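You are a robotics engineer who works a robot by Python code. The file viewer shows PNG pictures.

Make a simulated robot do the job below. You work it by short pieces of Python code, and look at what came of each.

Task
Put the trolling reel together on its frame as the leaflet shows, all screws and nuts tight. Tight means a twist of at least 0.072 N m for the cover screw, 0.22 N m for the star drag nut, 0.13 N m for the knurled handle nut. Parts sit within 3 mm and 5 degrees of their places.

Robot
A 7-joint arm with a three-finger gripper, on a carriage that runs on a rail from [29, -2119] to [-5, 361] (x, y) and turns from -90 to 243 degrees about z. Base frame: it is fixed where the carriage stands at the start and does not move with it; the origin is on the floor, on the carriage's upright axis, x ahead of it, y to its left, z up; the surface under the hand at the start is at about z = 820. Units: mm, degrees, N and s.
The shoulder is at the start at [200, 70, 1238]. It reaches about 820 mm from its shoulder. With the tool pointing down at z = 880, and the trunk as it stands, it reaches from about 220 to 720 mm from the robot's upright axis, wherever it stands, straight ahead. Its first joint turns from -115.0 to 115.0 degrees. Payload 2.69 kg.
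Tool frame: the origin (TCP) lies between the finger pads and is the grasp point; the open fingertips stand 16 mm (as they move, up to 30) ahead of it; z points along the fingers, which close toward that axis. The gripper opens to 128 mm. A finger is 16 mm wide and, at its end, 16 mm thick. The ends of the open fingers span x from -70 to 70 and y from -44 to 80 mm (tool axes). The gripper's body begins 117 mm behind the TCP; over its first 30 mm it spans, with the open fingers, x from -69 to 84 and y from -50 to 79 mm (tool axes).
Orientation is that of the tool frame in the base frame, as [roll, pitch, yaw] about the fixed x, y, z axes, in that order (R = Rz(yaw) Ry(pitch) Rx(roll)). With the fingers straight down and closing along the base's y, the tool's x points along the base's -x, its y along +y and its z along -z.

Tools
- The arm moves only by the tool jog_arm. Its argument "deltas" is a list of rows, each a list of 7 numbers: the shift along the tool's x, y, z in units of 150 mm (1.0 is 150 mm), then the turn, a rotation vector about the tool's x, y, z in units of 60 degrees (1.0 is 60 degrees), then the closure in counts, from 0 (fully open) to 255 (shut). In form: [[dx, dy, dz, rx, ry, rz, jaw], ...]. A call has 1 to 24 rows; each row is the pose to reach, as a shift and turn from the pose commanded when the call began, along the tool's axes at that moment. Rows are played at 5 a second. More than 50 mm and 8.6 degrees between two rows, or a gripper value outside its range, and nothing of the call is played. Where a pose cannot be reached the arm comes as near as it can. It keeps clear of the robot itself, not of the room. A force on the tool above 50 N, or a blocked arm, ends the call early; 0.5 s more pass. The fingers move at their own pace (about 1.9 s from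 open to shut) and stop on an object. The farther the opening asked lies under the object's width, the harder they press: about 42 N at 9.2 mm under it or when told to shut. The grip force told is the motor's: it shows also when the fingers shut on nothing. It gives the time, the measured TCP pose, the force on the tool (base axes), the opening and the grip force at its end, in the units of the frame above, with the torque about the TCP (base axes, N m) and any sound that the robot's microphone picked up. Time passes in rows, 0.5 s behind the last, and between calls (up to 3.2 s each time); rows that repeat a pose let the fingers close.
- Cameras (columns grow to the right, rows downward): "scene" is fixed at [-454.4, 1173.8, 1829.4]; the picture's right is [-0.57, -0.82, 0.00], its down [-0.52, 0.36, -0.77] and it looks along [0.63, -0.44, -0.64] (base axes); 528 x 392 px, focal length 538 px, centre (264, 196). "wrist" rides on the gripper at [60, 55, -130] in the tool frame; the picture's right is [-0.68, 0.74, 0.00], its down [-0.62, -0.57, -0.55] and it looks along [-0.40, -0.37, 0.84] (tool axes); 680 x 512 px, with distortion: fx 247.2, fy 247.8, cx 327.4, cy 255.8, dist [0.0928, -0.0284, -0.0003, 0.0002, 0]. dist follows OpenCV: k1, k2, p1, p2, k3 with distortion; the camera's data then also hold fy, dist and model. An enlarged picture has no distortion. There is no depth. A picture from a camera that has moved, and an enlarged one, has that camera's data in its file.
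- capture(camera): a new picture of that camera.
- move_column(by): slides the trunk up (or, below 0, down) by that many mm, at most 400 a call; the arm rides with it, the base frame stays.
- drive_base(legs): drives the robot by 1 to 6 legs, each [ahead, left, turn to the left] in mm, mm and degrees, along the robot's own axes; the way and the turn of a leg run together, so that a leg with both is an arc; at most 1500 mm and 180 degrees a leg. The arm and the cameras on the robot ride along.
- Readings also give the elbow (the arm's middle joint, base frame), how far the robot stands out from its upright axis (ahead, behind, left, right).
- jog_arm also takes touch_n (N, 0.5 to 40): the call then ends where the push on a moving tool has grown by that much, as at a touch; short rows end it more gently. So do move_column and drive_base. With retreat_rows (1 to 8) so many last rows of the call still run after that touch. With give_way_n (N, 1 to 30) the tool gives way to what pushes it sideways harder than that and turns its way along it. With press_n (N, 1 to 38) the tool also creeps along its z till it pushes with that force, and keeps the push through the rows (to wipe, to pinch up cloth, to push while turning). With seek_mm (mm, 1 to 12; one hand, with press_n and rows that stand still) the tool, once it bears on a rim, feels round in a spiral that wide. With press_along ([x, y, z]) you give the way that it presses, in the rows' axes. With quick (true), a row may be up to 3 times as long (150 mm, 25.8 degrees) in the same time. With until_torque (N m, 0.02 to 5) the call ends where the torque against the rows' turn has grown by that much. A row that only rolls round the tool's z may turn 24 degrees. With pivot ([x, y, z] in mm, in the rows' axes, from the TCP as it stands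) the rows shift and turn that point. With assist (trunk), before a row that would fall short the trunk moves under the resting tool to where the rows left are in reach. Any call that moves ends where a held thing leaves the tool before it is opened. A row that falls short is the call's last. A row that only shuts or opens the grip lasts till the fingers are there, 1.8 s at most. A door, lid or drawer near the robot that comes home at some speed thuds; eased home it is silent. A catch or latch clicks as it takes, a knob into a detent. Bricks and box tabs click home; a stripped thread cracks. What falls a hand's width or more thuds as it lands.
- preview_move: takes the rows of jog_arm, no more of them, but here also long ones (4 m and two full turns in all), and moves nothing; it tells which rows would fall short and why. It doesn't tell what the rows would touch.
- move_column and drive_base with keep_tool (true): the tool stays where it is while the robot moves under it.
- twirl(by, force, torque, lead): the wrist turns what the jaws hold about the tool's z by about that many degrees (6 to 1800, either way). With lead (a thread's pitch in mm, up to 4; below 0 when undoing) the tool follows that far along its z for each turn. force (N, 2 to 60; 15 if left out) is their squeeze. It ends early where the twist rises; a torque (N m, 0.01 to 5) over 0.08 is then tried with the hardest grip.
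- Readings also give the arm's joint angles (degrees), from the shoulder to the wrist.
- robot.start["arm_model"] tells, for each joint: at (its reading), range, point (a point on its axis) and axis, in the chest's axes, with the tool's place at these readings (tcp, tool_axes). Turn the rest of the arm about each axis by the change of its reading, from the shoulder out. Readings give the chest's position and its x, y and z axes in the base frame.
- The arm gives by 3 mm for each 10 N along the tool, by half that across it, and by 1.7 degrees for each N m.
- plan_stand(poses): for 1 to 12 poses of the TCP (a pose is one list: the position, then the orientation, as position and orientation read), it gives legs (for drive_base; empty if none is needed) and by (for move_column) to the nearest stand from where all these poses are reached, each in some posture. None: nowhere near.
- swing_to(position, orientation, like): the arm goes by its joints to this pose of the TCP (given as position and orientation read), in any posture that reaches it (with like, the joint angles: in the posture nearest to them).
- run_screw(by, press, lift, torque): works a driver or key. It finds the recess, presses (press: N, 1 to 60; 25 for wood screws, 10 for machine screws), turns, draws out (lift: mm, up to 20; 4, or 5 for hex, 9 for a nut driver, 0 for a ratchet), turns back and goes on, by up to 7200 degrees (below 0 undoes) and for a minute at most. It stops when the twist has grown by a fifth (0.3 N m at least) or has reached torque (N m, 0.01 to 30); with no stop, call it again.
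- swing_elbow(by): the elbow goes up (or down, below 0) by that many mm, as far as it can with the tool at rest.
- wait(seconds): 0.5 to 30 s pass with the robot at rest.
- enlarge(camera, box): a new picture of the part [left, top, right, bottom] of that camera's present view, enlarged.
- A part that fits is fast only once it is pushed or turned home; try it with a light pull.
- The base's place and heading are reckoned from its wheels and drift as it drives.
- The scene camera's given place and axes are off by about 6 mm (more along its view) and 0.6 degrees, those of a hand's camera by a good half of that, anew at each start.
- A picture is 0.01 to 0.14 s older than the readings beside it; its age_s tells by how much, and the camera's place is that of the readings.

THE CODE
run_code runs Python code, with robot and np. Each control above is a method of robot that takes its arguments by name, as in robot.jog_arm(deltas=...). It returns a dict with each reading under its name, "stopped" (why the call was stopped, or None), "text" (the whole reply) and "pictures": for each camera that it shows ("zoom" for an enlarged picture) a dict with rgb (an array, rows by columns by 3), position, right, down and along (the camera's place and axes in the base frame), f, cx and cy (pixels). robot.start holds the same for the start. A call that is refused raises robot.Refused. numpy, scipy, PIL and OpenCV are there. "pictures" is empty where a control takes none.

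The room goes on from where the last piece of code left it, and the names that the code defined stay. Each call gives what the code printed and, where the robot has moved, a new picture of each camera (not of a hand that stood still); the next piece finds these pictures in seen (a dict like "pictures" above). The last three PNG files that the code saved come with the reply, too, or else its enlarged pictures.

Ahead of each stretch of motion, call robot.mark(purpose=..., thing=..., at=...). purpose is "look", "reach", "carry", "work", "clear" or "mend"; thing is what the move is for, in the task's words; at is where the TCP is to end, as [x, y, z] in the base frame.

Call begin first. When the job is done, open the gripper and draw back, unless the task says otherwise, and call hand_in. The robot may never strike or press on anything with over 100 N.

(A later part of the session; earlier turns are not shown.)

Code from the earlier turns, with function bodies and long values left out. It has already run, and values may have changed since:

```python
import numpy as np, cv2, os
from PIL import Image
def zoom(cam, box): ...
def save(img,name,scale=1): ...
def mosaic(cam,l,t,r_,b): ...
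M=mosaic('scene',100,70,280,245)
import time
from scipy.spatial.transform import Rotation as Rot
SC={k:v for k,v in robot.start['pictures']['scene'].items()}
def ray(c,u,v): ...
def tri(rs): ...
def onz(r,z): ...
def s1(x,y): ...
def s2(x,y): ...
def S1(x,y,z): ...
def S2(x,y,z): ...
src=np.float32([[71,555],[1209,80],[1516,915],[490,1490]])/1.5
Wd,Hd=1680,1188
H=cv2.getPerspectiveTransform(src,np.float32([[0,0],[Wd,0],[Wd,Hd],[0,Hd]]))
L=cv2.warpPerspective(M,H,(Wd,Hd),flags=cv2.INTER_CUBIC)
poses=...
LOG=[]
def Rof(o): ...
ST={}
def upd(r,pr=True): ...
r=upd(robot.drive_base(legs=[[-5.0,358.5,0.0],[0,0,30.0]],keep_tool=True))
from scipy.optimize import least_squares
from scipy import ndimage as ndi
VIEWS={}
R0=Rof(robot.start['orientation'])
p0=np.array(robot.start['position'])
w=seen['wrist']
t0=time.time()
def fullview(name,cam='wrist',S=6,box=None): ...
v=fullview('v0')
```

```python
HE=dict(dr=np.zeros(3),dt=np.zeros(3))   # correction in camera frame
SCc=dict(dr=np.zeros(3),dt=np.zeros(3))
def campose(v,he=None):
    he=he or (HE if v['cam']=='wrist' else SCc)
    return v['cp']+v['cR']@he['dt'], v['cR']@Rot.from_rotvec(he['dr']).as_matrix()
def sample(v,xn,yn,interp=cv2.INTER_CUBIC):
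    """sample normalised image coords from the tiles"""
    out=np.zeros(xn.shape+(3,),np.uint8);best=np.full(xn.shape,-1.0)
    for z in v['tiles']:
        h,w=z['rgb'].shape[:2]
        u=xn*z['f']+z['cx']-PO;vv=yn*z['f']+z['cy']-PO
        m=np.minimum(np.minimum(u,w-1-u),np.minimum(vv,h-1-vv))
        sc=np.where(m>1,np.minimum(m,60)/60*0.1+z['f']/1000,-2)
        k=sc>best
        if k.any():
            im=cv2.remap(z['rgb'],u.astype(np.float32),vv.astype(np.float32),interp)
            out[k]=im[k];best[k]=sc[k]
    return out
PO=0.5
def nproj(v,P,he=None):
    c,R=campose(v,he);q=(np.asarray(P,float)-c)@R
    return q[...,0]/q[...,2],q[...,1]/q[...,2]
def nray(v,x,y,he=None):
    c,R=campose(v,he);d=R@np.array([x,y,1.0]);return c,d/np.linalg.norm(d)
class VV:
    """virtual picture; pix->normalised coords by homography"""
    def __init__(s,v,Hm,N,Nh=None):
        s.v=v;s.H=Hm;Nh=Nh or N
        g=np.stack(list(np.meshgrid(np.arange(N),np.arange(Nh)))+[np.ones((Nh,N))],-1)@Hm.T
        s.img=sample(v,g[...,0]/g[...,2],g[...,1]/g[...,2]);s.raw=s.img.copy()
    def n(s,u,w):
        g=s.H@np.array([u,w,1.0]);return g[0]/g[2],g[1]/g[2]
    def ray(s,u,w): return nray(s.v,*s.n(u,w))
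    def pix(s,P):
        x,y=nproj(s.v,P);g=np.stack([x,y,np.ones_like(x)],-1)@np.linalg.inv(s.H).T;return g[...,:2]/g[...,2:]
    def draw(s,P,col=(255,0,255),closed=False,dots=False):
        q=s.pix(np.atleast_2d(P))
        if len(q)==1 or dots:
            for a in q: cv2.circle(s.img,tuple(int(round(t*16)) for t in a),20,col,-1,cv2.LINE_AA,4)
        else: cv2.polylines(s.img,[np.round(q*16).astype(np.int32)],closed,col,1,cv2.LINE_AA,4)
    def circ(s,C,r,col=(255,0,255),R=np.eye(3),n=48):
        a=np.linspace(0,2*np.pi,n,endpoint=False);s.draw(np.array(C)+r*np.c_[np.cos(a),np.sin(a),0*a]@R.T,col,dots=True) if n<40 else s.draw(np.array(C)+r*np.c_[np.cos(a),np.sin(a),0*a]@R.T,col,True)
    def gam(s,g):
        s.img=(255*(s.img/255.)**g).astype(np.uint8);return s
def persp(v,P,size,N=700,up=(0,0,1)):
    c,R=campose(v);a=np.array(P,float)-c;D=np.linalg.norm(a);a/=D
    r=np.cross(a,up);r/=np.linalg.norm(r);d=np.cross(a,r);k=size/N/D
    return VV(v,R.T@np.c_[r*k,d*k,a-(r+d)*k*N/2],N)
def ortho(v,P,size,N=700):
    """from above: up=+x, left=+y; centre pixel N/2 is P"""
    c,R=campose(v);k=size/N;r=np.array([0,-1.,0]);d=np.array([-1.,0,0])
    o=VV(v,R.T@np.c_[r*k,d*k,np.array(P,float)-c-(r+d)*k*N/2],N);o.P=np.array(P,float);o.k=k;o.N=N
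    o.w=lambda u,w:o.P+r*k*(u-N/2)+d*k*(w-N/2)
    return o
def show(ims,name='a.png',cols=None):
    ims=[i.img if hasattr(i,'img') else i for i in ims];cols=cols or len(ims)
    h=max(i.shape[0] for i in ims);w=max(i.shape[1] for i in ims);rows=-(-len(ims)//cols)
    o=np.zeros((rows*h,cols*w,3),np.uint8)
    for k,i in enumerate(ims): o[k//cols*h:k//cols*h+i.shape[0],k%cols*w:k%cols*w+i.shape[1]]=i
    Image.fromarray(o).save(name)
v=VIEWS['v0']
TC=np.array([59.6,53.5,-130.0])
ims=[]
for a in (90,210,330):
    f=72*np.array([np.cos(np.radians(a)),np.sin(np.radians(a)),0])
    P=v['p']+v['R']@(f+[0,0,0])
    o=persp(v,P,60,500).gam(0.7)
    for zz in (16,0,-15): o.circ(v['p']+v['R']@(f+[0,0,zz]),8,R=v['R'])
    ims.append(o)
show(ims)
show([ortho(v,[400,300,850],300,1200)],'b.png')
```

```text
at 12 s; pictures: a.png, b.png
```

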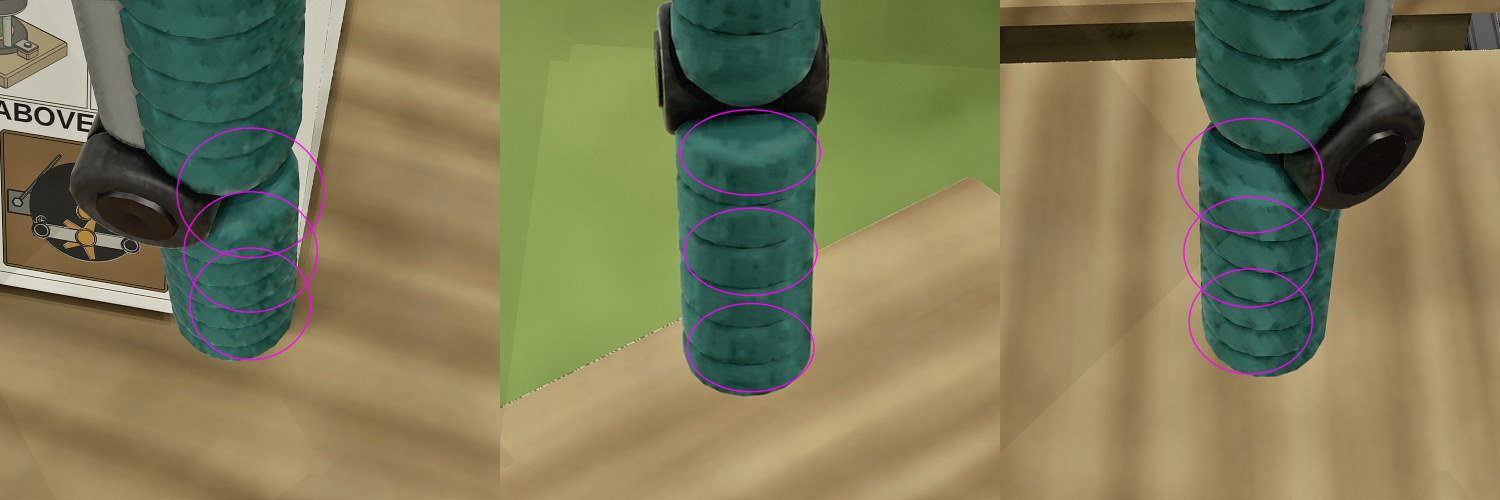

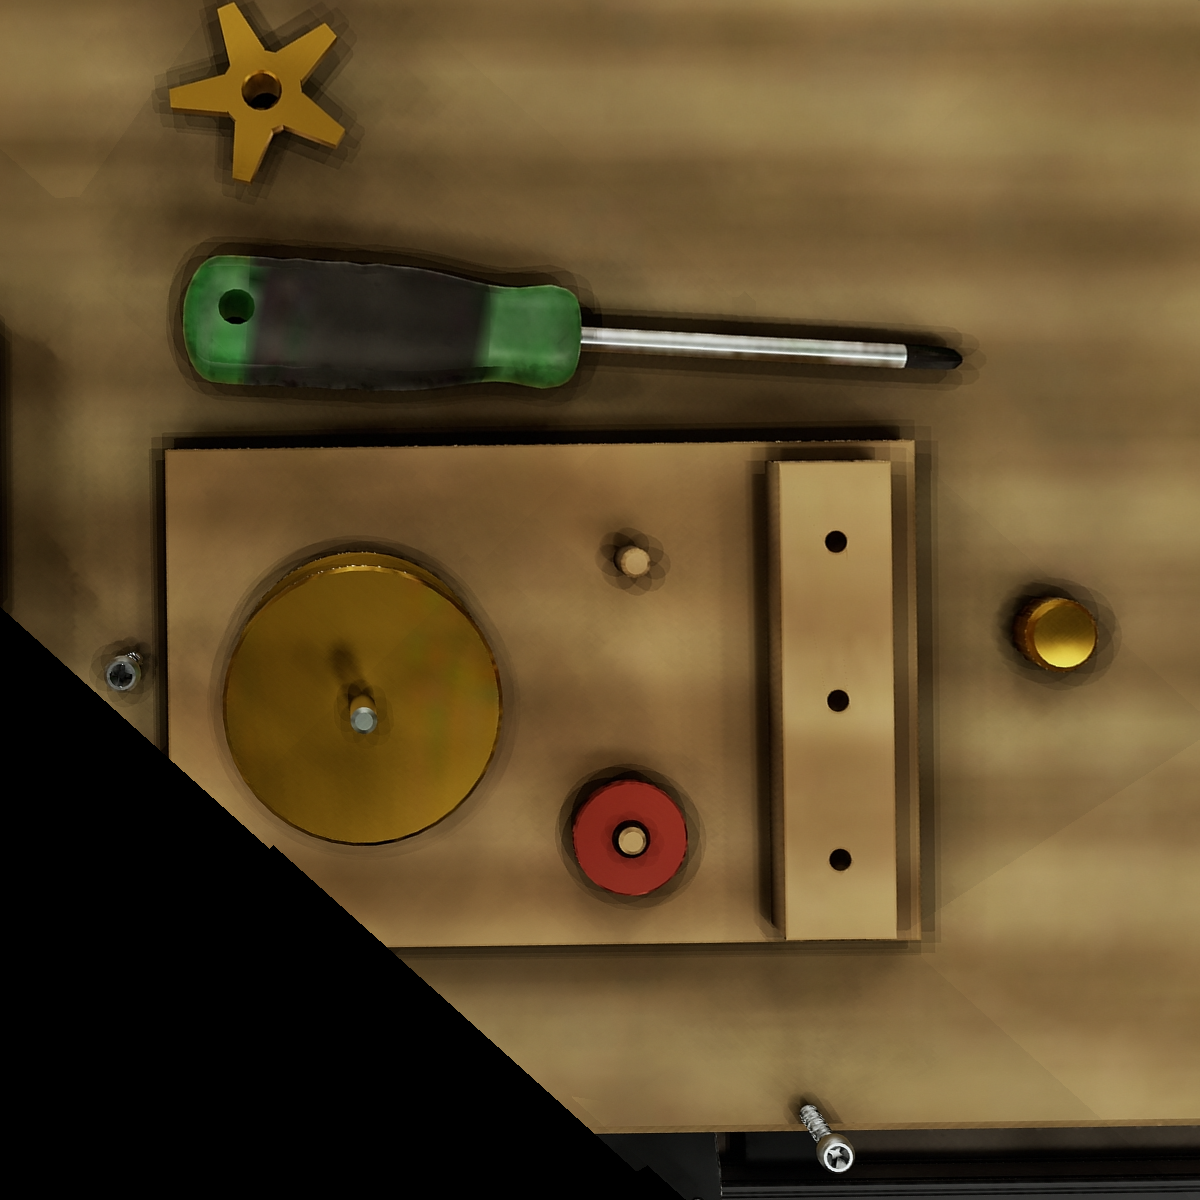

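```python
fullview('s0','scene',box=(105,160,410,335)); fullview('s0','scene',box=(295,30,370,95))
def Rpsi(psi): return Rot.from_euler('z',psi,degrees=True).as_matrix()@np.diag([-1.,1,-1])
def psiof(R): return np.degrees(np.arctan2(-R[0,1],R[1,1]))
CMD=dict(p=ST['p'].copy(),psi=psiof(ST['R']),R=ST['R'].copy(),jaw=0)
def sync():
    CMD['p']=ST['p'].copy();CMD['R']=ST['R'].copy();CMD['psi']+=(psiof(ST['R'])-CMD['psi']+180)%360-180
def rows_for(poses):
    rows=[];last=np.zeros(3)
    for p,R,j in poses:
        d=CMD['R'].T@(np.array(p)-CMD['p'])/150
        rv=Rot.from_matrix(CMD['R'].T@R).as_rotvec();n=np.linalg.norm(rv)
        if n>1e-6:
            c=[rv+rv/n*2*np.pi*k for k in (-1,0,1)];rv=min(c,key=lambda a:np.linalg.norm(a-last))
        last=rv
        rows.append([float(x) for x in d]+[float(x) for x in np.degrees(rv)/60]+[float(j)])
    return rows
def path(wps,psi=None,jaw=None,step=32,astep=7.0,n=None,rot_win=(0,1),jaw_win=(0,1),rnd=25,ease=0.5):
    """smooth path through waypoints (corners rounded)"""
    P=[CMD['p']]+[np.array(w,float) for w in wps]
    pts=[P[0]]
    for i in range(1,len(P)-1):
        a,b,c=P[i-1],P[i],P[i+1];la,lc=np.linalg.norm(a-b),np.linalg.norm(c-b)
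        r1=min(rnd,la*0.5);r2=min(rnd,lc*0.5);s,e=b+(a-b)/la*r1,b+(c-b)/lc*r2
        pts+=[(1-t)**2*s+2*t*(1-t)*b+t*t*e for t in np.linspace(0,1,9)]
    pts.append(P[-1]);pts=np.array(pts)
    L=np.r_[0,np.cumsum(np.linalg.norm(np.diff(pts,axis=0),axis=1)+1e-9)]
    psi=CMD['psi'] if psi is None else psi;jaw=CMD['jaw'] if jaw is None else jaw
    dpsi=psi-CMD['psi']
    if n is None: n=int(np.clip(max(np.ceil(L[-1]/step),np.ceil(abs(dpsi)/astep/(rot_win[1]-rot_win[0])),2),1,24))
    t=np.arange(1,n+1)/n;s=t-ease*np.sin(2*np.pi*t)/(2*np.pi)
    tilt=Rot.from_matrix(CMD['R']@Rpsi(CMD['psi']).T).as_rotvec()
    out=[]
    for tk,sk in zip(t,s):
        p=np.array([np.interp(sk*L[-1],L,pts[:,i]) for i in range(3)])
        a=np.clip((tk-rot_win[0])/(rot_win[1]-rot_win[0]),0,1);b=np.clip((tk-jaw_win[0])/(jaw_win[1]-jaw_win[0]),0,1)
        out.append((p,Rot.from_rotvec(tilt*(1-tk)+TILT*tk).as_matrix()@Rpsi(CMD['psi']+a*dpsi),CMD['jaw']+b*(jaw-CMD['jaw'])))
    return out,psi
TILT=np.zeros(3)
def play(poses,psi=None,pr=True,**kw):
    r=robot.jog_arm(deltas=rows_for(poses),**kw);upd(r,pr)
    CMD['jaw']=poses[-1][2]
    if psi is not None: CMD['psi']=psi
    if r['stopped'] or any(k in kw for k in('press_n','give_way_n')):
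        sync()
    else:
        CMD['p']=np.array(poses[-1][0],float);CMD['R']=poses[-1][1]
    if pr: print('  cmd',CMD['p'],round(CMD['psi'],1),'meas-cmd',ST['p']-CMD['p'],np.degrees(Rot.from_matrix(ST['R']@CMD['R'].T).as_rotvec()),'stopped:',r['stopped'])
    return r
def go(wps,psi=None,jaw=None,kw={},**k):
    if np.ndim(wps)==1: wps=[wps]
    poses,psi=path(wps,psi,jaw,**k);return play(poses,psi,**kw)
def prev(wps,psi=None,jaw=None,**k):
    if np.ndim(wps)==1: wps=[wps]
    poses,psi=path(wps,psi,jaw,**k);print(robot.preview_move(deltas=rows_for(poses))['text'])
prev([[440,340,1070],[378,360,960]],psi=90)
r=go([440,340,1070],psi=50,jaw=115)
v=fullview('v1',box=(0,0,680,400))
print(ST['R'].T@(v['cp']-ST['p']), np.degrees(Rot.from_matrix(ST['R'].T@v['cR']).as_rotvec()))
v=VIEWS['v0'];print(v['R'].T@(v['cp']-v['p']), np.degrees(Rot.from_matrix(v['R'].T@v['cR']).as_rotvec()))
fullview('s1','scene',box=(290,60,380,150))
show([ortho(VIEWS['v1'],[400,380,850],450,1350)],'b.png')
```

```text
every row is in reach
time_s: 14.5 | position: [440.0, 340.3, 1070.6] | orientation: [179.7, -0.2, -129.9] | wrist_force: [0.1, -0.9, 0.0] | torque: [-0.03, 0.0, -0.02] | gripper_width: 70.8 | grasp_force: 0.2 | joint angles: [36.7, 1.7, 11.3, 137.7, -9.2, 36.2, -67.4] | joints allow a turn about the tool's z of: [260.0, -120.0]
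  cmd [ 440.  340. 1070.] 50 meas-cmd [0.  0.3 0.6] [0.04 0.36 0.1 ] stopped: None
[  62.23   53.83 -130.4 ] [-16.76 -38.47 127.92]
[  59.47   53.52 -130.7 ] [-16.77 -38.15 127.99]
at 14 s; pictures: scene, wrist, b.png
```

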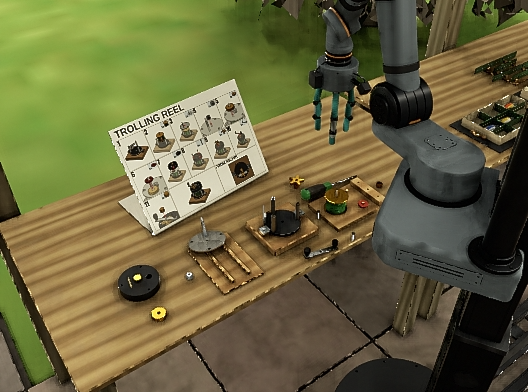

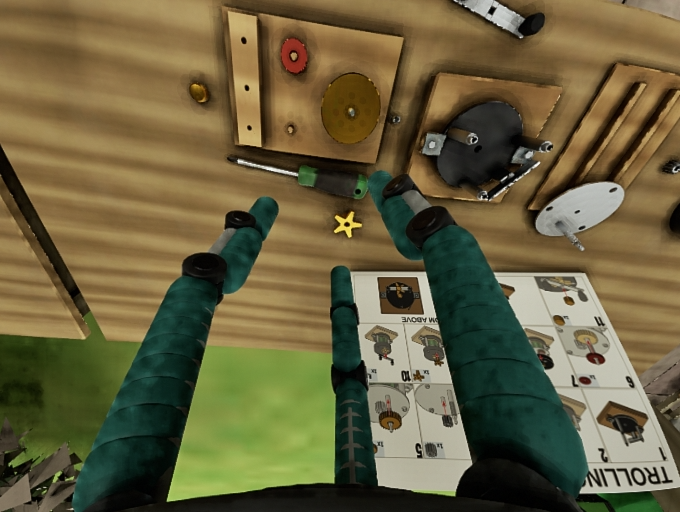

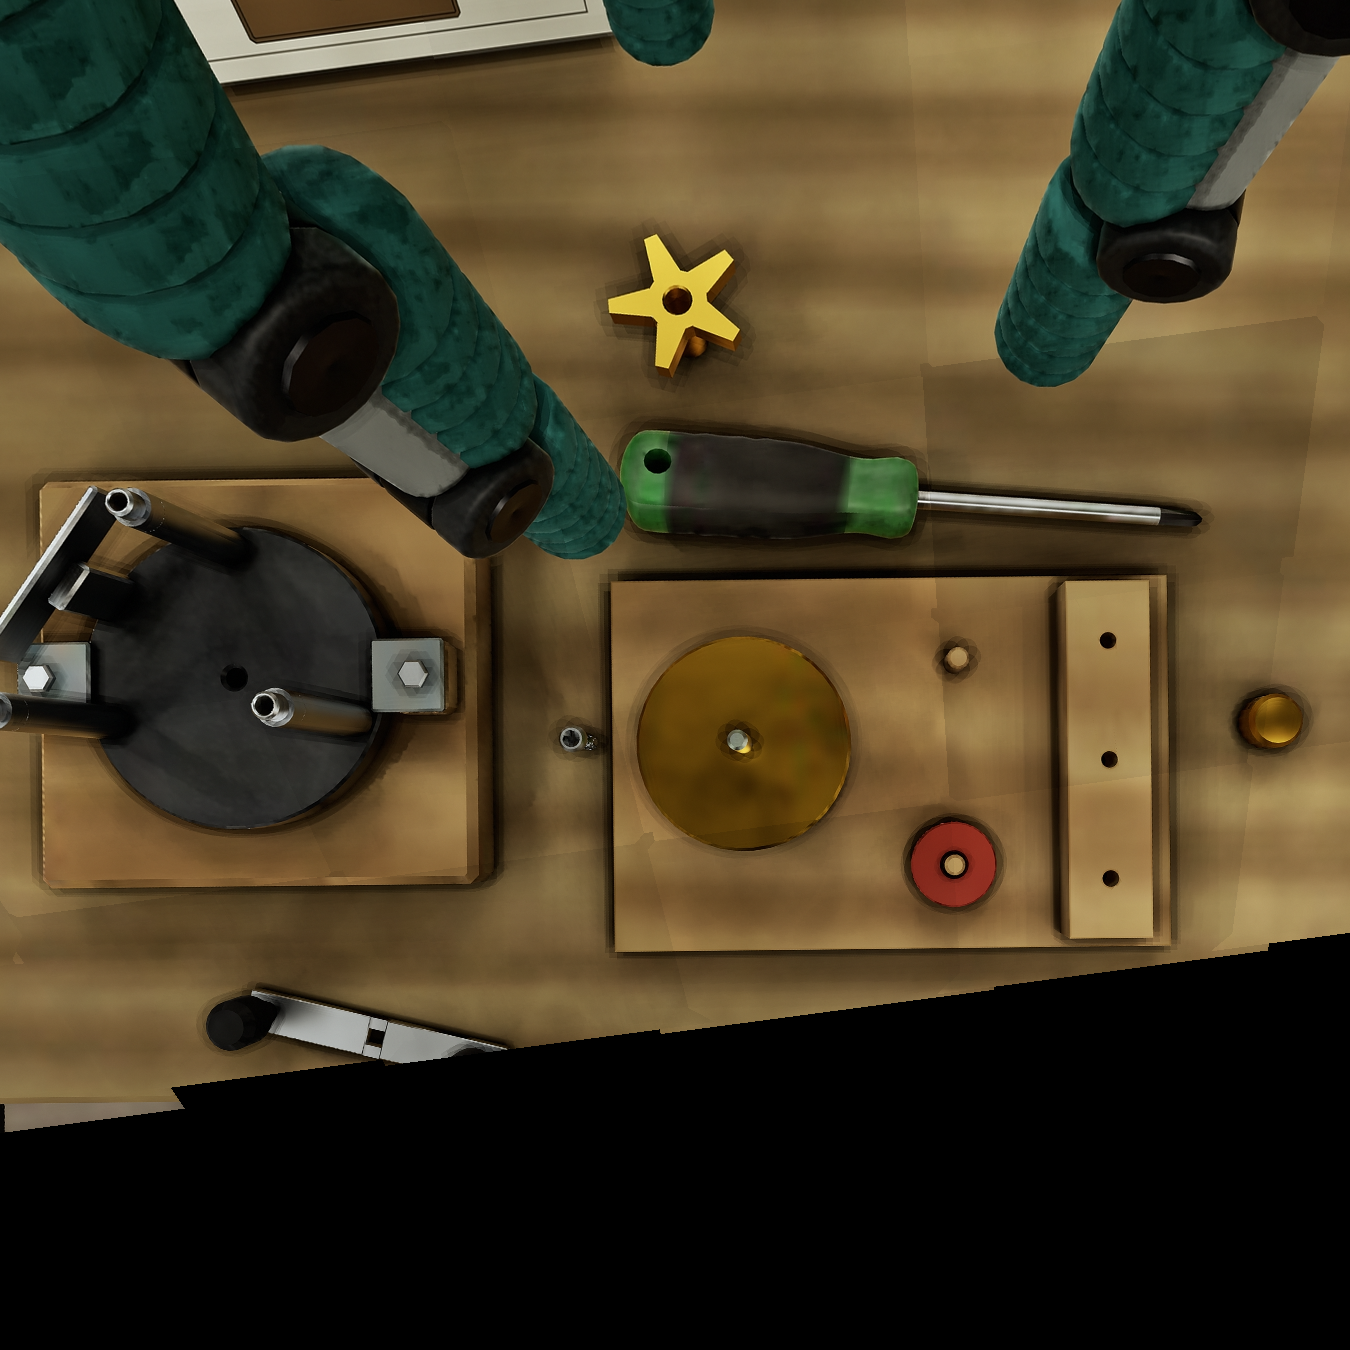

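```python
r=robot.capture(camera='wrist');print(r['text'],r.keys())
w=r['pictures']['wrist'];print({k:(v if k!='rgb' else v.shape) for k,v in w.items()})
print(set((tuple(z['position']),tuple(z['along'])) for z in VIEWS['v1']['tiles']))
print(seen['wrist']['position'],seen['wrist']['along'])
r2=robot.capture(camera='wrist');print(r2['pictures']['wrist']['position'])
for nm,v in VIEWS.items():
    if v['cam']=='wrist': print(nm,v['cp'],v['p'])
show([seen['scene']['rgb']])
```

```text
taken dict_keys(['stopped', 'text', 'taken', 'pictures'])
{'position': array([ 359.6,  327. , 1201.5]), 'right': array([-0.13,  0.99, -0.  ]), 'down': array([0.83, 0.11, 0.55]), 'along': array([ 0.54,  0.07, -0.84]), 'f': 247.2, 'cx': 327.4, 'cy': 255.8, 'fy': 247.8, 'dist': array([ 0.09, -0.03, -0.  ,  0.  ,  0.  ]), 'model': 'radial', 'age_s': 0.054, 'rgb': (512, 680, 3)}
{((np.float64(359.6), np.float64(327.0), np.float64(1201.5)), (np.float64(0.5411), np.float64(0.0714), np.float64(-0.8379)))}
[ 359.6  327.  1201.5] [ 0.54  0.07 -0.84]
[ 359.6  327.  1201.5]
v0 [ 447.   364.2 1316. ] [ 506.8  311.3 1185.2]
v1 [ 359.6  327.  1201.5] [ 440.   340.3 1070.6]
at 14 s; pictures: a.png
```

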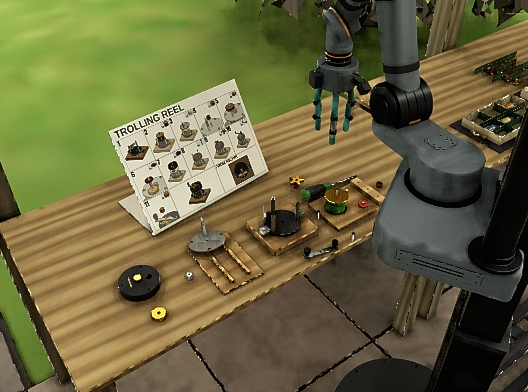

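```python
OBS={};RAD={}
def fitcirc(v,C,r,band=None,N=300,sign=0,arc=None,it=3,size=None,sm=1.5,fixr=False):
    if isinstance(v,str): v=VIEWS[v]
    band=band or max(0.8,0.25*r)
    size=size or 2*(r+band)*1.5
    o=ortho(v,C,size,N);k=o.k
    im=ndi.gaussian_filter(np.sqrt(o.raw.astype(float)+4),(sm,sm,0))
    cx=cy=N/2;rr=r/k;b=band/k
    a=np.radians(np.arange(0,360,3.0))
    if arc is not None:
        az=(np.degrees(np.arctan2(-np.cos(a),-np.sin(a))))%360
        m=np.zeros(len(a),bool)
        for a0,a1 in (arc if np.ndim(arc)==2 else [arc]): m|=((az-a0)%360)<=((a1-a0)%360)
        a=a[m]
    for i in range(it):
        t=np.arange(rr-b,rr+b,0.25)
        X=cx+np.outer(np.cos(a),t);Y=cy+np.outer(np.sin(a),t)
        pr=np.stack([ndi.map_coordinates(im[...,c],[Y,X],order=1,mode='nearest') for c in range(3)],-1)
        g=np.gradient(pr,axis=1)
        g=np.linalg.norm(g,axis=-1) if sign==0 else sign*g.sum(-1)
        g=ndi.gaussian_filter1d(g,2,axis=1)
        j=g.argmax(1);e=t[j];px=cx+np.cos(a)*e;py=cy+np.sin(a)*e
        f=lambda q:np.hypot(px-q[0],py-q[1])-(r/k if fixr else q[2])
        s=least_squares(f,[cx,cy,rr],loss='cauchy',f_scale=max(1.0,b*0.08));cx,cy,rr=s.x
        if fixr: rr=r/k
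        b=max(3,b*0.55)
    res=f(s.x)
    o.C=o.w(cx,cy);o.r=rr*k;o.nn=o.n(cx,cy);o.err=np.median(abs(res))*k;o.inl=np.mean(abs(res)*k<0.25)
    o.gam(0.7)
    for x,y in zip(px,py): cv2.circle(o.img,(int(x+.5),int(y+.5)),1,(0,255,255),-1)
    o.circ(o.C,o.r,n=24);o.draw(o.C)
    return o
def label(o,t): cv2.putText(o.img,t,(3,14),cv2.FONT_HERSHEY_SIMPLEX,0.45,(255,255,255),1,cv2.LINE_AA);return o
def obs(vn,name,C,r,**k):
    o=fitcirc(vn,C,r,**k);OBS[(vn,name)]=o.nn;RAD[(vn,name)]=o.r
    print(vn,name,o.C,'r %.2f err %.2f inl %.2f'%(o.r,o.err,o.inl));return label(o,vn+' '+name)
def trian(name,views=None):
    return tri([nray(VIEWS[a],*n) for (a,b),n in OBS.items() if b==name and (views is None or a in views)])
o0=ortho(VIEWS['v0'],[400,300,850],300,1200);o1=ortho(VIEWS['v1'],[400,380,850],450,1350)
def atz(o,u,w,z): return onz(o.ray(u,w),z)
ims=[]
F={'h1':((836,541),(1107,640),(1111,155),850,2.7),'h2':((838,700),(1109,759),(1197,217),850,2.7),'h3':((840,860),(1110,878),(1285,281),850,2.7),
'star':((261,90),(677,299),(552,134),852,4.8),'washer':((630,838),(953,864),(1153,347),844,14),'flange':((362,705),(744,743),(913,275),880,32)}
for k,(a,b,c,z,r_) in F.items():
    ims.append(obs('v0',k,atz(o0,*a,z),r_,band=min(2,r_*.4)));ims.append(obs('v1',k,atz(o1,*b,z),r_,band=min(2,r_*.4)));ims.append(obs('s0',k,S1(*c,z),r_,band=min(2,r_*.4)))
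    print(k,*trian(k),trian(k,['v0','v1']))
show(ims,cols=6)
```

```text
v0 h1 [414.69 241.11 850.  ] r 2.67 err 0.02 inl 1.00
v1 h1 [411.71 235.81 850.  ] r 2.70 err 0.01 inl 1.00
s0 h1 [412.   235.64 850.  ] r 2.53 err 0.12 inl 0.95
h1 [412.7  237.46 849.55] [3.906398741631055, 1.9708158112233176, 1.9583443006539294] (array([413.7 , 234.68, 835.58]), [2.5331109793780553, 2.533110979378027])
v0 h2 [374.93 240.58 850.  ] r 2.68 err 0.02 inl 1.00
v1 h2 [372.03 235.34 850.  ] r 2.71 err 0.01 inl 1.00
s0 h2 [372.18 235.2  850.  ] r 2.53 err 0.10 inl 0.84
h2 [372.91 236.95 849.49] [3.8207379319289294, 1.8997484520174475, 1.9359682225618795] (array([372.5 , 233.89, 834.54]), [2.500063161634138, 2.5000631616341247])
v0 h3 [335.16 240.02 850.  ] r 2.69 err 0.02 inl 1.00
v1 h3 [332.33 234.87 850.  ] r 2.72 err 0.01 inl 1.00
s0 h3 [332.53 234.41 850.  ] r 2.56 err 0.07 inl 0.90
h3 [333.09 236.46 849.69] [3.783120618979336, 1.7831337491042158, 2.0111242305515757] (array([330.99, 232.95, 832.99]), [2.454156955290937, 2.454156955290873])
v0 star [526.81 384.57 852.  ] r 4.61 err 0.08 inl 0.78
v1 star [524.23 379.1  852.  ] r 4.93 err 0.02 inl 0.92
s0 star [523.39 380.43 852.  ] r 4.79 err 0.12 inl 0.76
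star [525.34 381.22 851.08] [3.736678277580477, 2.020500138322682, 1.8391029377890493] (array([529.84, 383.13, 838.53]), [2.1517025804183447, 2.1517025804182253])
v0 washer [339.34 291.73 844.  ] r 14.27 err 0.15 inl 0.68
v1 washer [336.75 286.77 844.  ] r 14.28 err 0.09 inl 0.83
s0 washer [337.6  285.27 844.  ] r 14.43 err 0.10 inl 0.82
washer [337.5  288.41 844.81] [3.8779520446901974, 1.687476531801263, 2.217236802949925] (array([334.88, 286.38, 822.45]), [2.0842911902026895, 2.084291190202717])
v0 flange [378.5 360.3 880. ] r 32.43 err 0.27 inl 0.46
v1 flange [375.72 354.69 880.  ] r 32.73 err 0.08 inl 0.97
s0 flange [374.93 355.54 880.  ] r 32.89 err 0.09 inl 0.69
flange [376.5  356.71 878.9 ] [4.0094203114252185, 2.045881956779051, 2.0479741418270674] (array([375.98, 358.32, 858.63]), [1.9672785757044982, 1.967278575704414])
at 14 s; pictures: a.png
```

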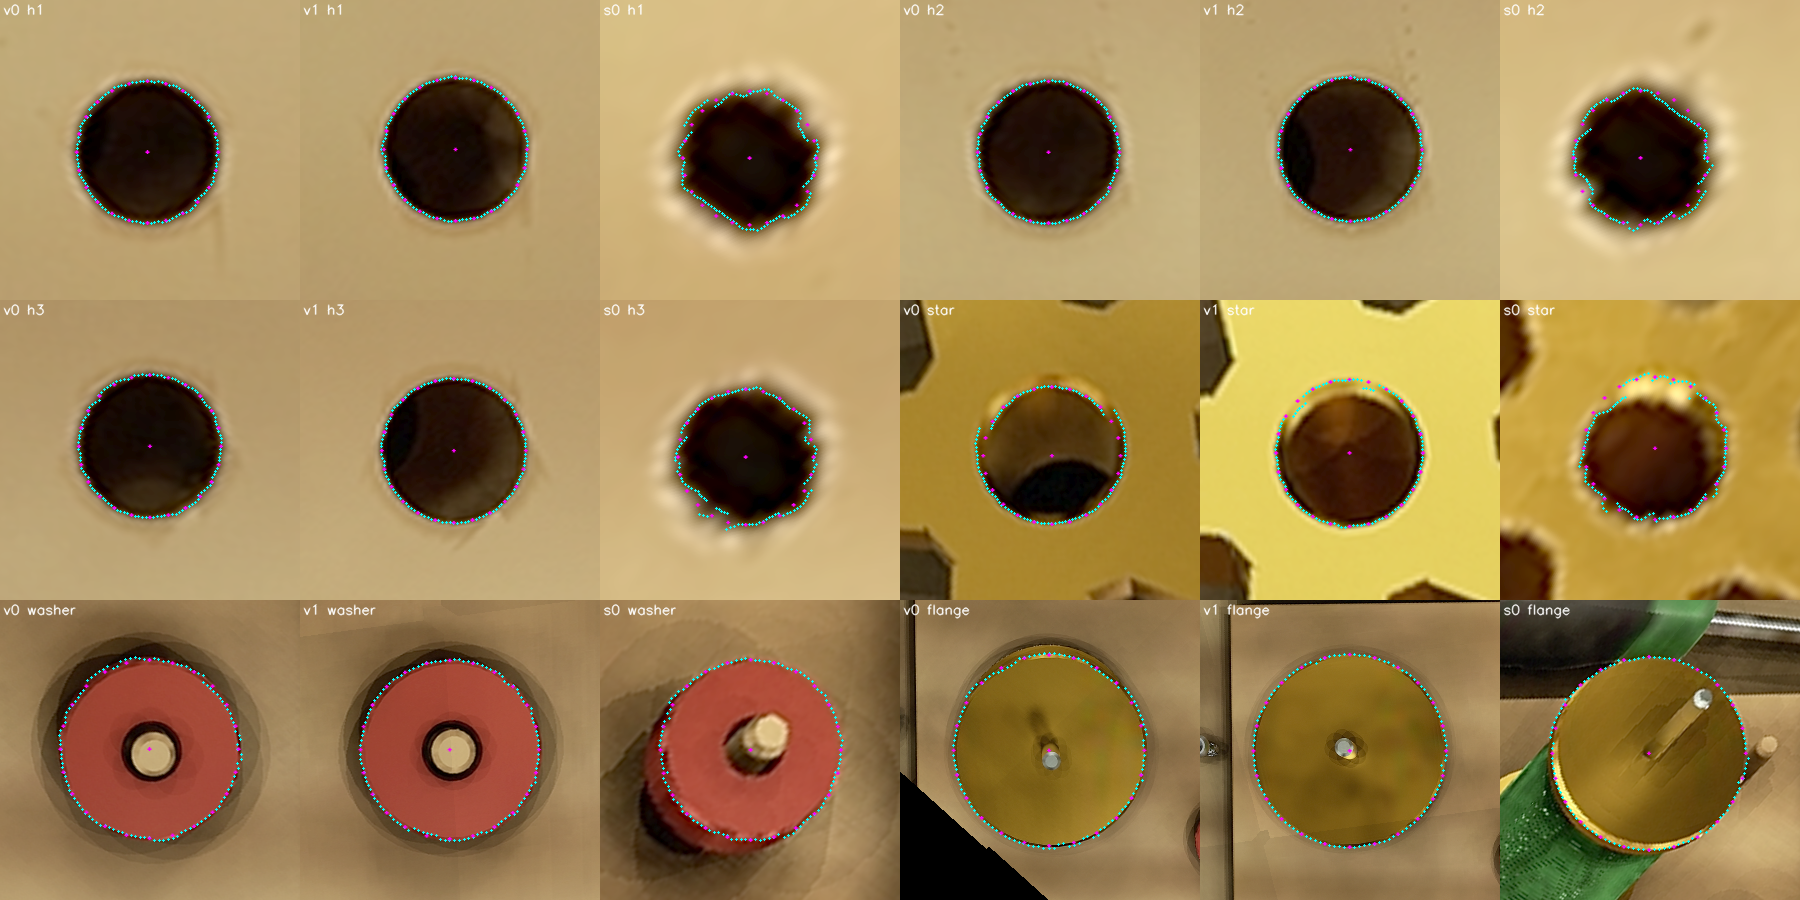

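```python
r=go([376,356,955],psi=115,jaw=190)
v=fullview('v2',box=(0,0,680,400))
print(ST['R'].T@(v['cp']-ST['p']), np.degrees(Rot.from_matrix(ST['R'].T@v['cR']).as_rotvec()))
print(CMD['R'].T@(v['cp']-CMD['p']), np.degrees(Rot.from_matrix(CMD['R'].T@v['cR']).as_rotvec()))
fullview('s2','scene',box=(295,110,380,215))
show([ortho(VIEWS['v2'],[400,420,850],450,1350)],'b.png')
```

```text
time_s: 17.2 | position: [375.8, 356.2, 955.5] | orientation: [179.7, 0.0, -65.1] | wrist_force: [-0.4, -0.5, -0.2] | torque: [0.01, 0.01, 0.01] | gripper_width: 32.8 | grasp_force: 0.1 | joint angles: [75.6, -64.5, 35.7, 143.8, -2.4, 1.0, -93.4] | joints allow a turn about the tool's z of: [360.0, -240.0]
  cmd [376. 356. 955.] 115 meas-cmd [-0.2  0.2  0.5] [-0.13  0.27 -0.1 ] stopped: None
[  61.51   55.81 -130.61] [-16.87 -38.14 128.06]
[  61.15   55.33 -131.4 ] [-17.   -37.84 128.27]
at 17 s; pictures: scene, wrist, b.png
```

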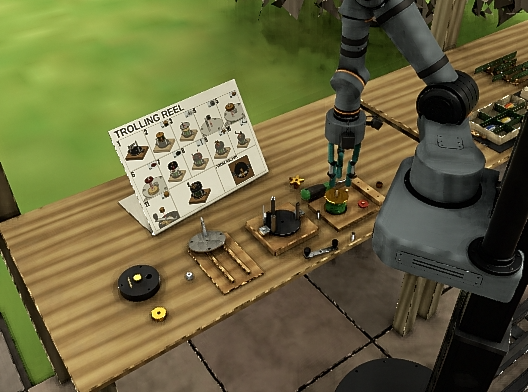

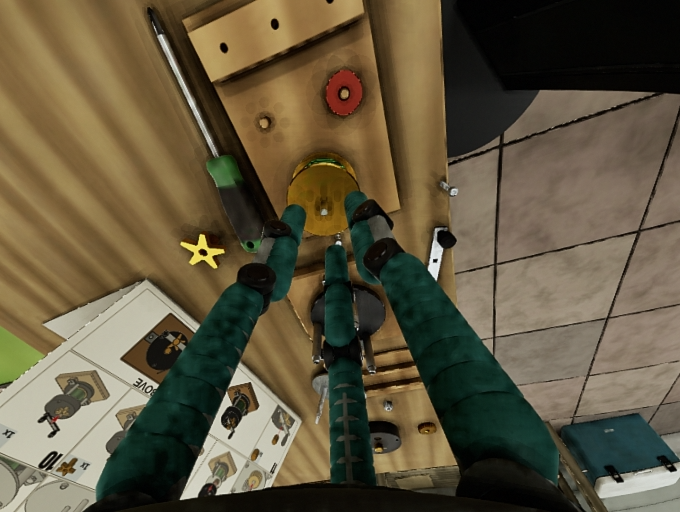

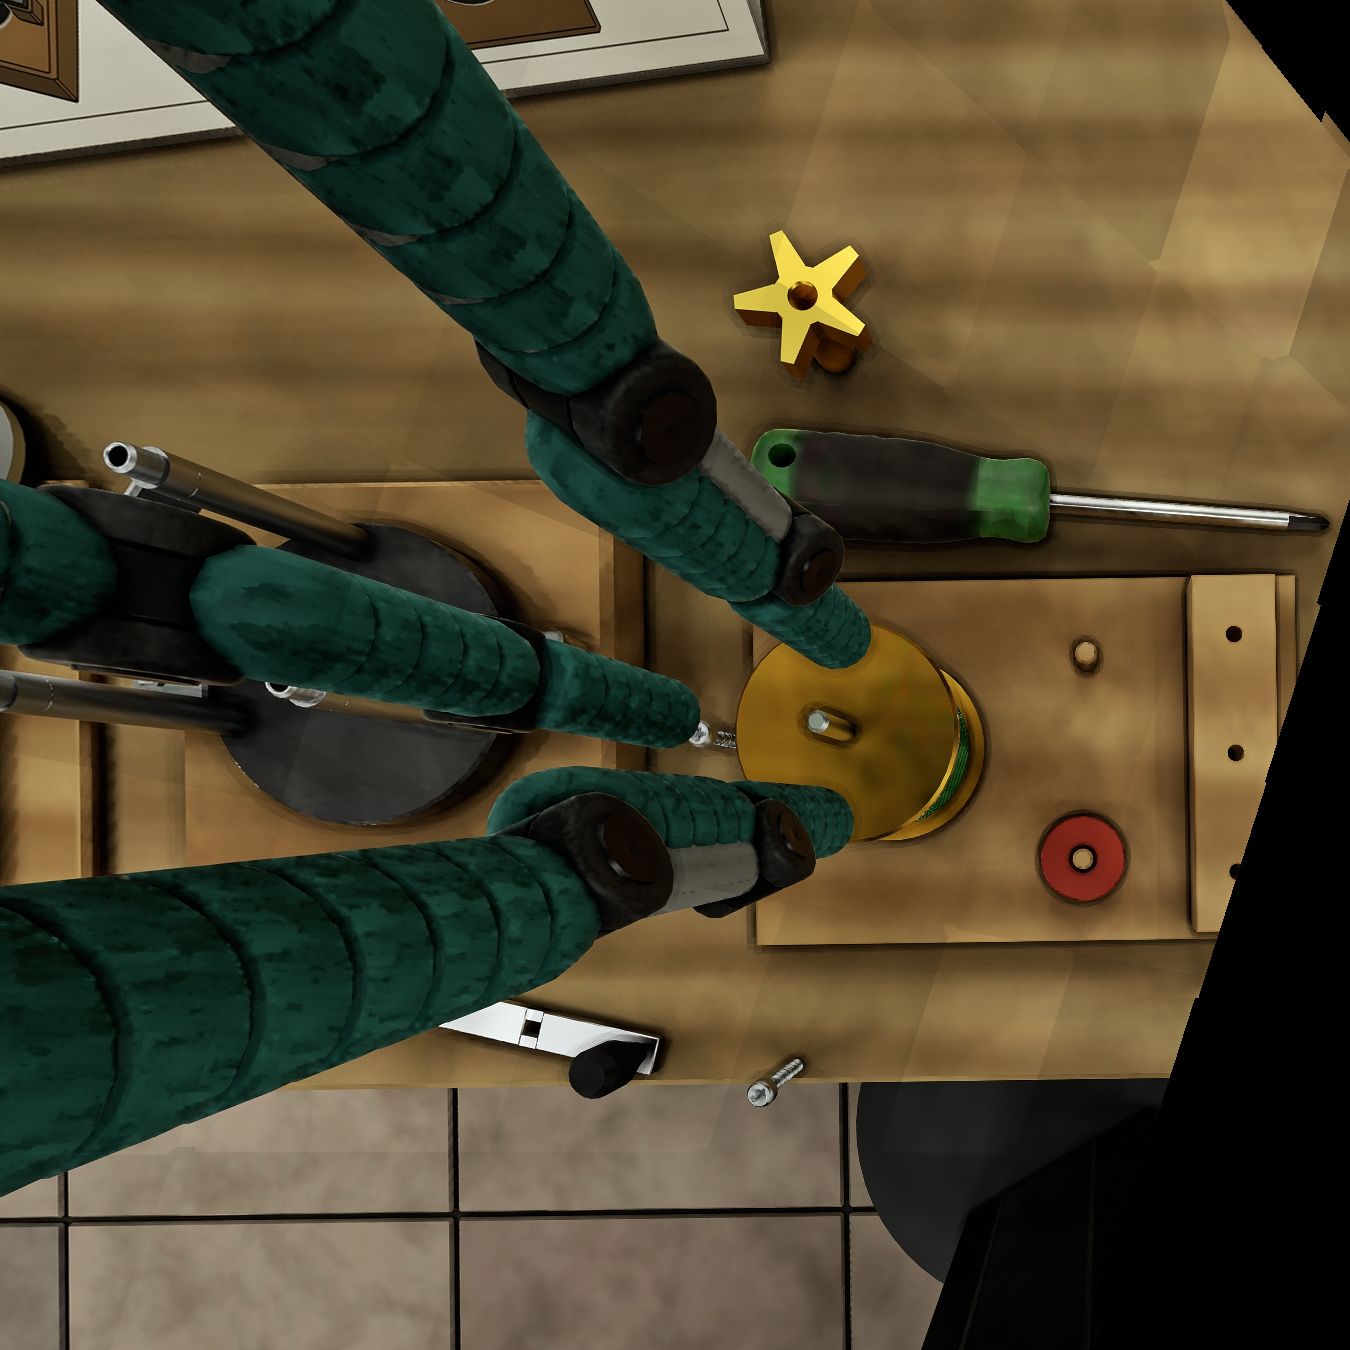

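```python
o2=ortho(VIEWS['v2'],[400,420,850],450,1350)
ims=[]
for k,(a,z,r_,kw) in {'h1':((1233,633),850,2.7,{}),'h2':((1236,752),850,2.7,{}),'star':((802,296),852,4.8,{}),'washer':((1082,858),844,14,{})}.items():
    ims.append(obs('v2',k,atz(o2,*a,z),r_,band=min(2,r_*.4),**kw))
for k,(a,b,c,z,r_) in {'wpeg':((632,841),(954,864),(1082,858),847,3.3),'epeg':((633,561),(957,657),(1085,651),847,3.3),'stop':((364,719),(737,741),(818,721),900,2.5)}.items():
    for vn,o,u in (('v0',o0,a),('v1',o1,b),('v2',o2,c)):
        ims.append(obs(vn,k,atz(o,*u,z),r_,band=0.7))
show(ims,cols=7)
# leaflet plane
A=onz(ray(SC,100+490/9,70+1490/9),820);B=onz(ray(SC,100+1516/9,70+915/9),820)
ex=(B-A)/np.linalg.norm(B-A)
def top(P,u):
    o,d=ray(SC,100+u[0]/9,70+u[1]/9);t=((P-o)@ex)/(d@ex);return o+t*d
TA,TB=top(A,(71,555)),top(B,(1209,80));print(A,B,TA,TB,np.linalg.norm(B-A),np.linalg.norm(TA-A))
ey=(TA+TB-A-B);ey/=np.linalg.norm(ey)
def planeview(v,O,r,d,k,N,Nh):
    c,R=campose(v);return VV(v,R.T@np.c_[r*k,d*k,O-c],N,Nh)
fullview('s0','scene',box=(105,75,275,170))
LV={n:planeview(VIEWS[n],A+ey*300,ex,-ey,0.4,1060,760) for n in ('s0','v0','v1','v2')}
show(list(LV.values()),'b.png',cols=2)
```

```text
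v2 h1 [413.84 233.82 850.  ] r 2.72 err 0.01 inl 1.00
v2 h2 [374.24 233.2  850.  ] r 2.73 err 0.01 inl 1.00
v2 star [525.17 376.79 852.  ] r 4.95 err 0.06 inl 0.97
v2 washer [338.69 284.31 844.  ] r 14.35 err 0.05 inl 0.68
v0 wpeg [339.23 291.56 847.  ] r 3.53 err 0.02 inl 1.00
v1 wpeg [336.65 286.51 847.  ] r 3.52 err 0.01 inl 1.00
v2 wpeg [338.71 284.27 847.  ] r 3.49 err 0.01 inl 1.00
v0 epeg [409.6  290.82 847.  ] r 3.37 err 0.11 inl 1.00
v1 epeg [406.71 285.64 847.  ] r 3.25 err 0.09 inl 1.00
v2 epeg [408.77 283.39 847.  ] r 3.14 err 0.08 inl 1.00
v0 stop [378.66 359.86 900.  ] r 2.59 err 0.11 inl 0.81
v1 stop [375.26 354.73 900.  ] r 2.58 err 0.08 inl 0.82
v2 stop [377.27 352.46 900.  ] r 2.63 err 0.07 inl 1.00
[578.74 818.24 820.  ] [637.71 400.81 820.  ] [ 728.13  839.34 1079.93] [ 785.91  421.75 1080.49] 421.57005508755714 300.54530883156895
at 17 s; pictures: none, as the robot has not moved
```

View /workdir/runs/start0/b.png

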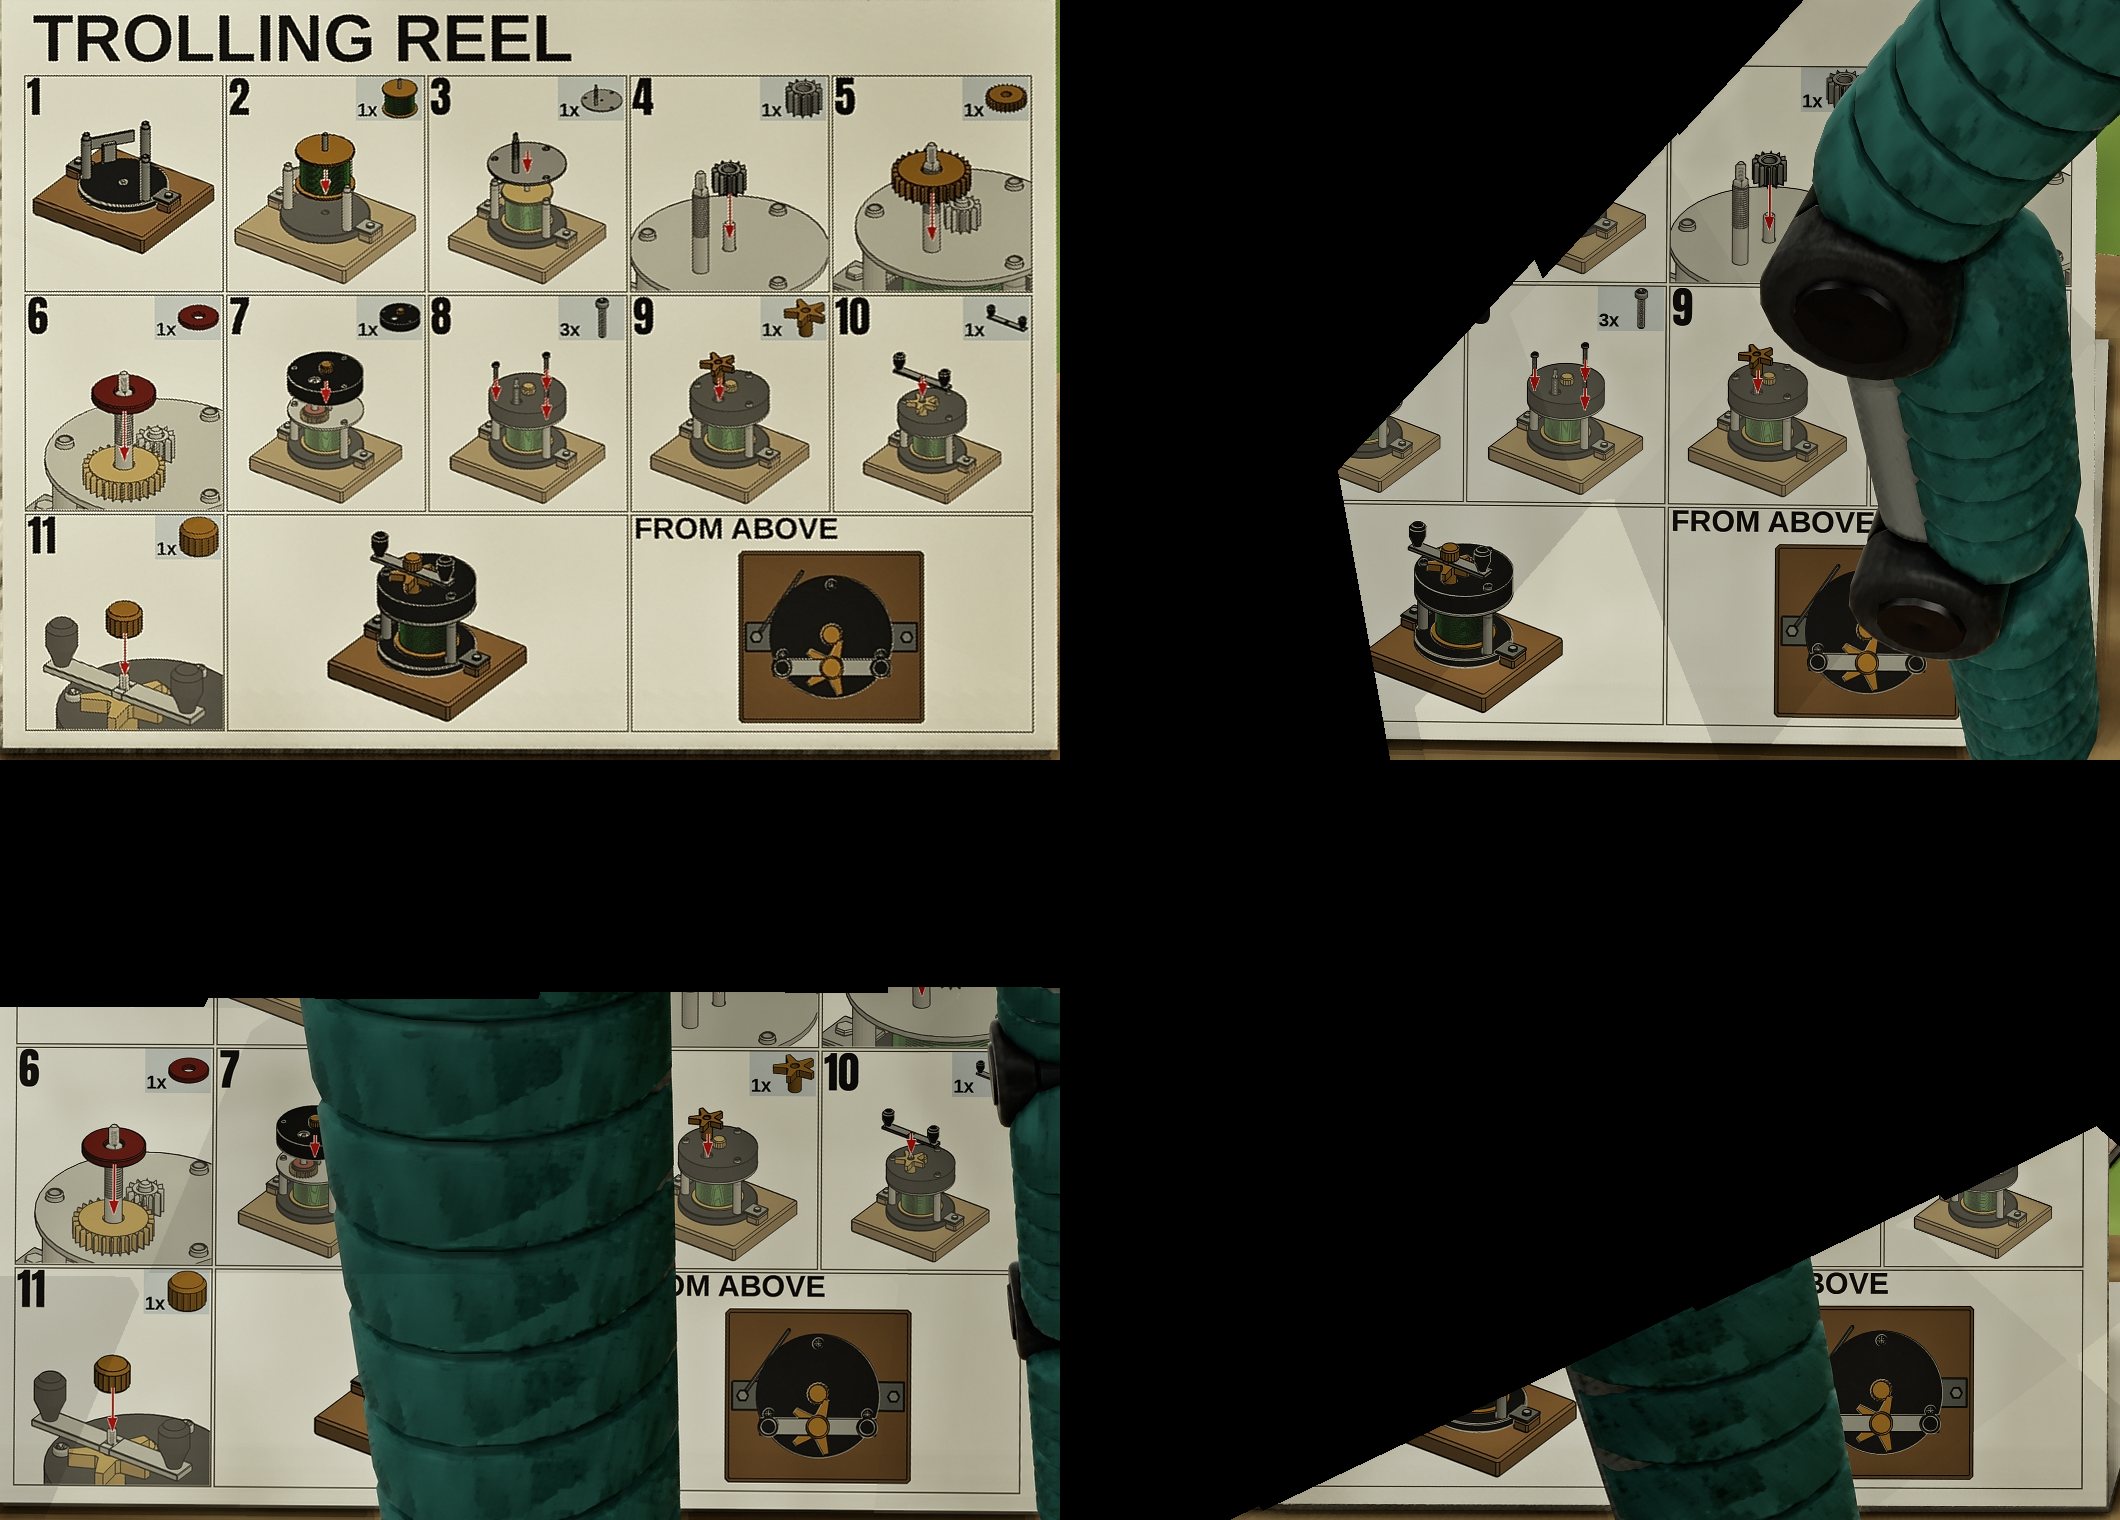

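```python
print(os.getcwd());fs=sorted(os.listdir('.'),key=os.path.getmtime);print(len(fs),fs[-8:])
show(ims,'c.png',cols=7)
```

```text
/workdir/runs/start0
18 ['leafR.png', '.shown', 'a.png', 'pics', 'b.png', '.new', '.mark', '.link']
at 17 s; pictures: none, as the robot has not moved
```

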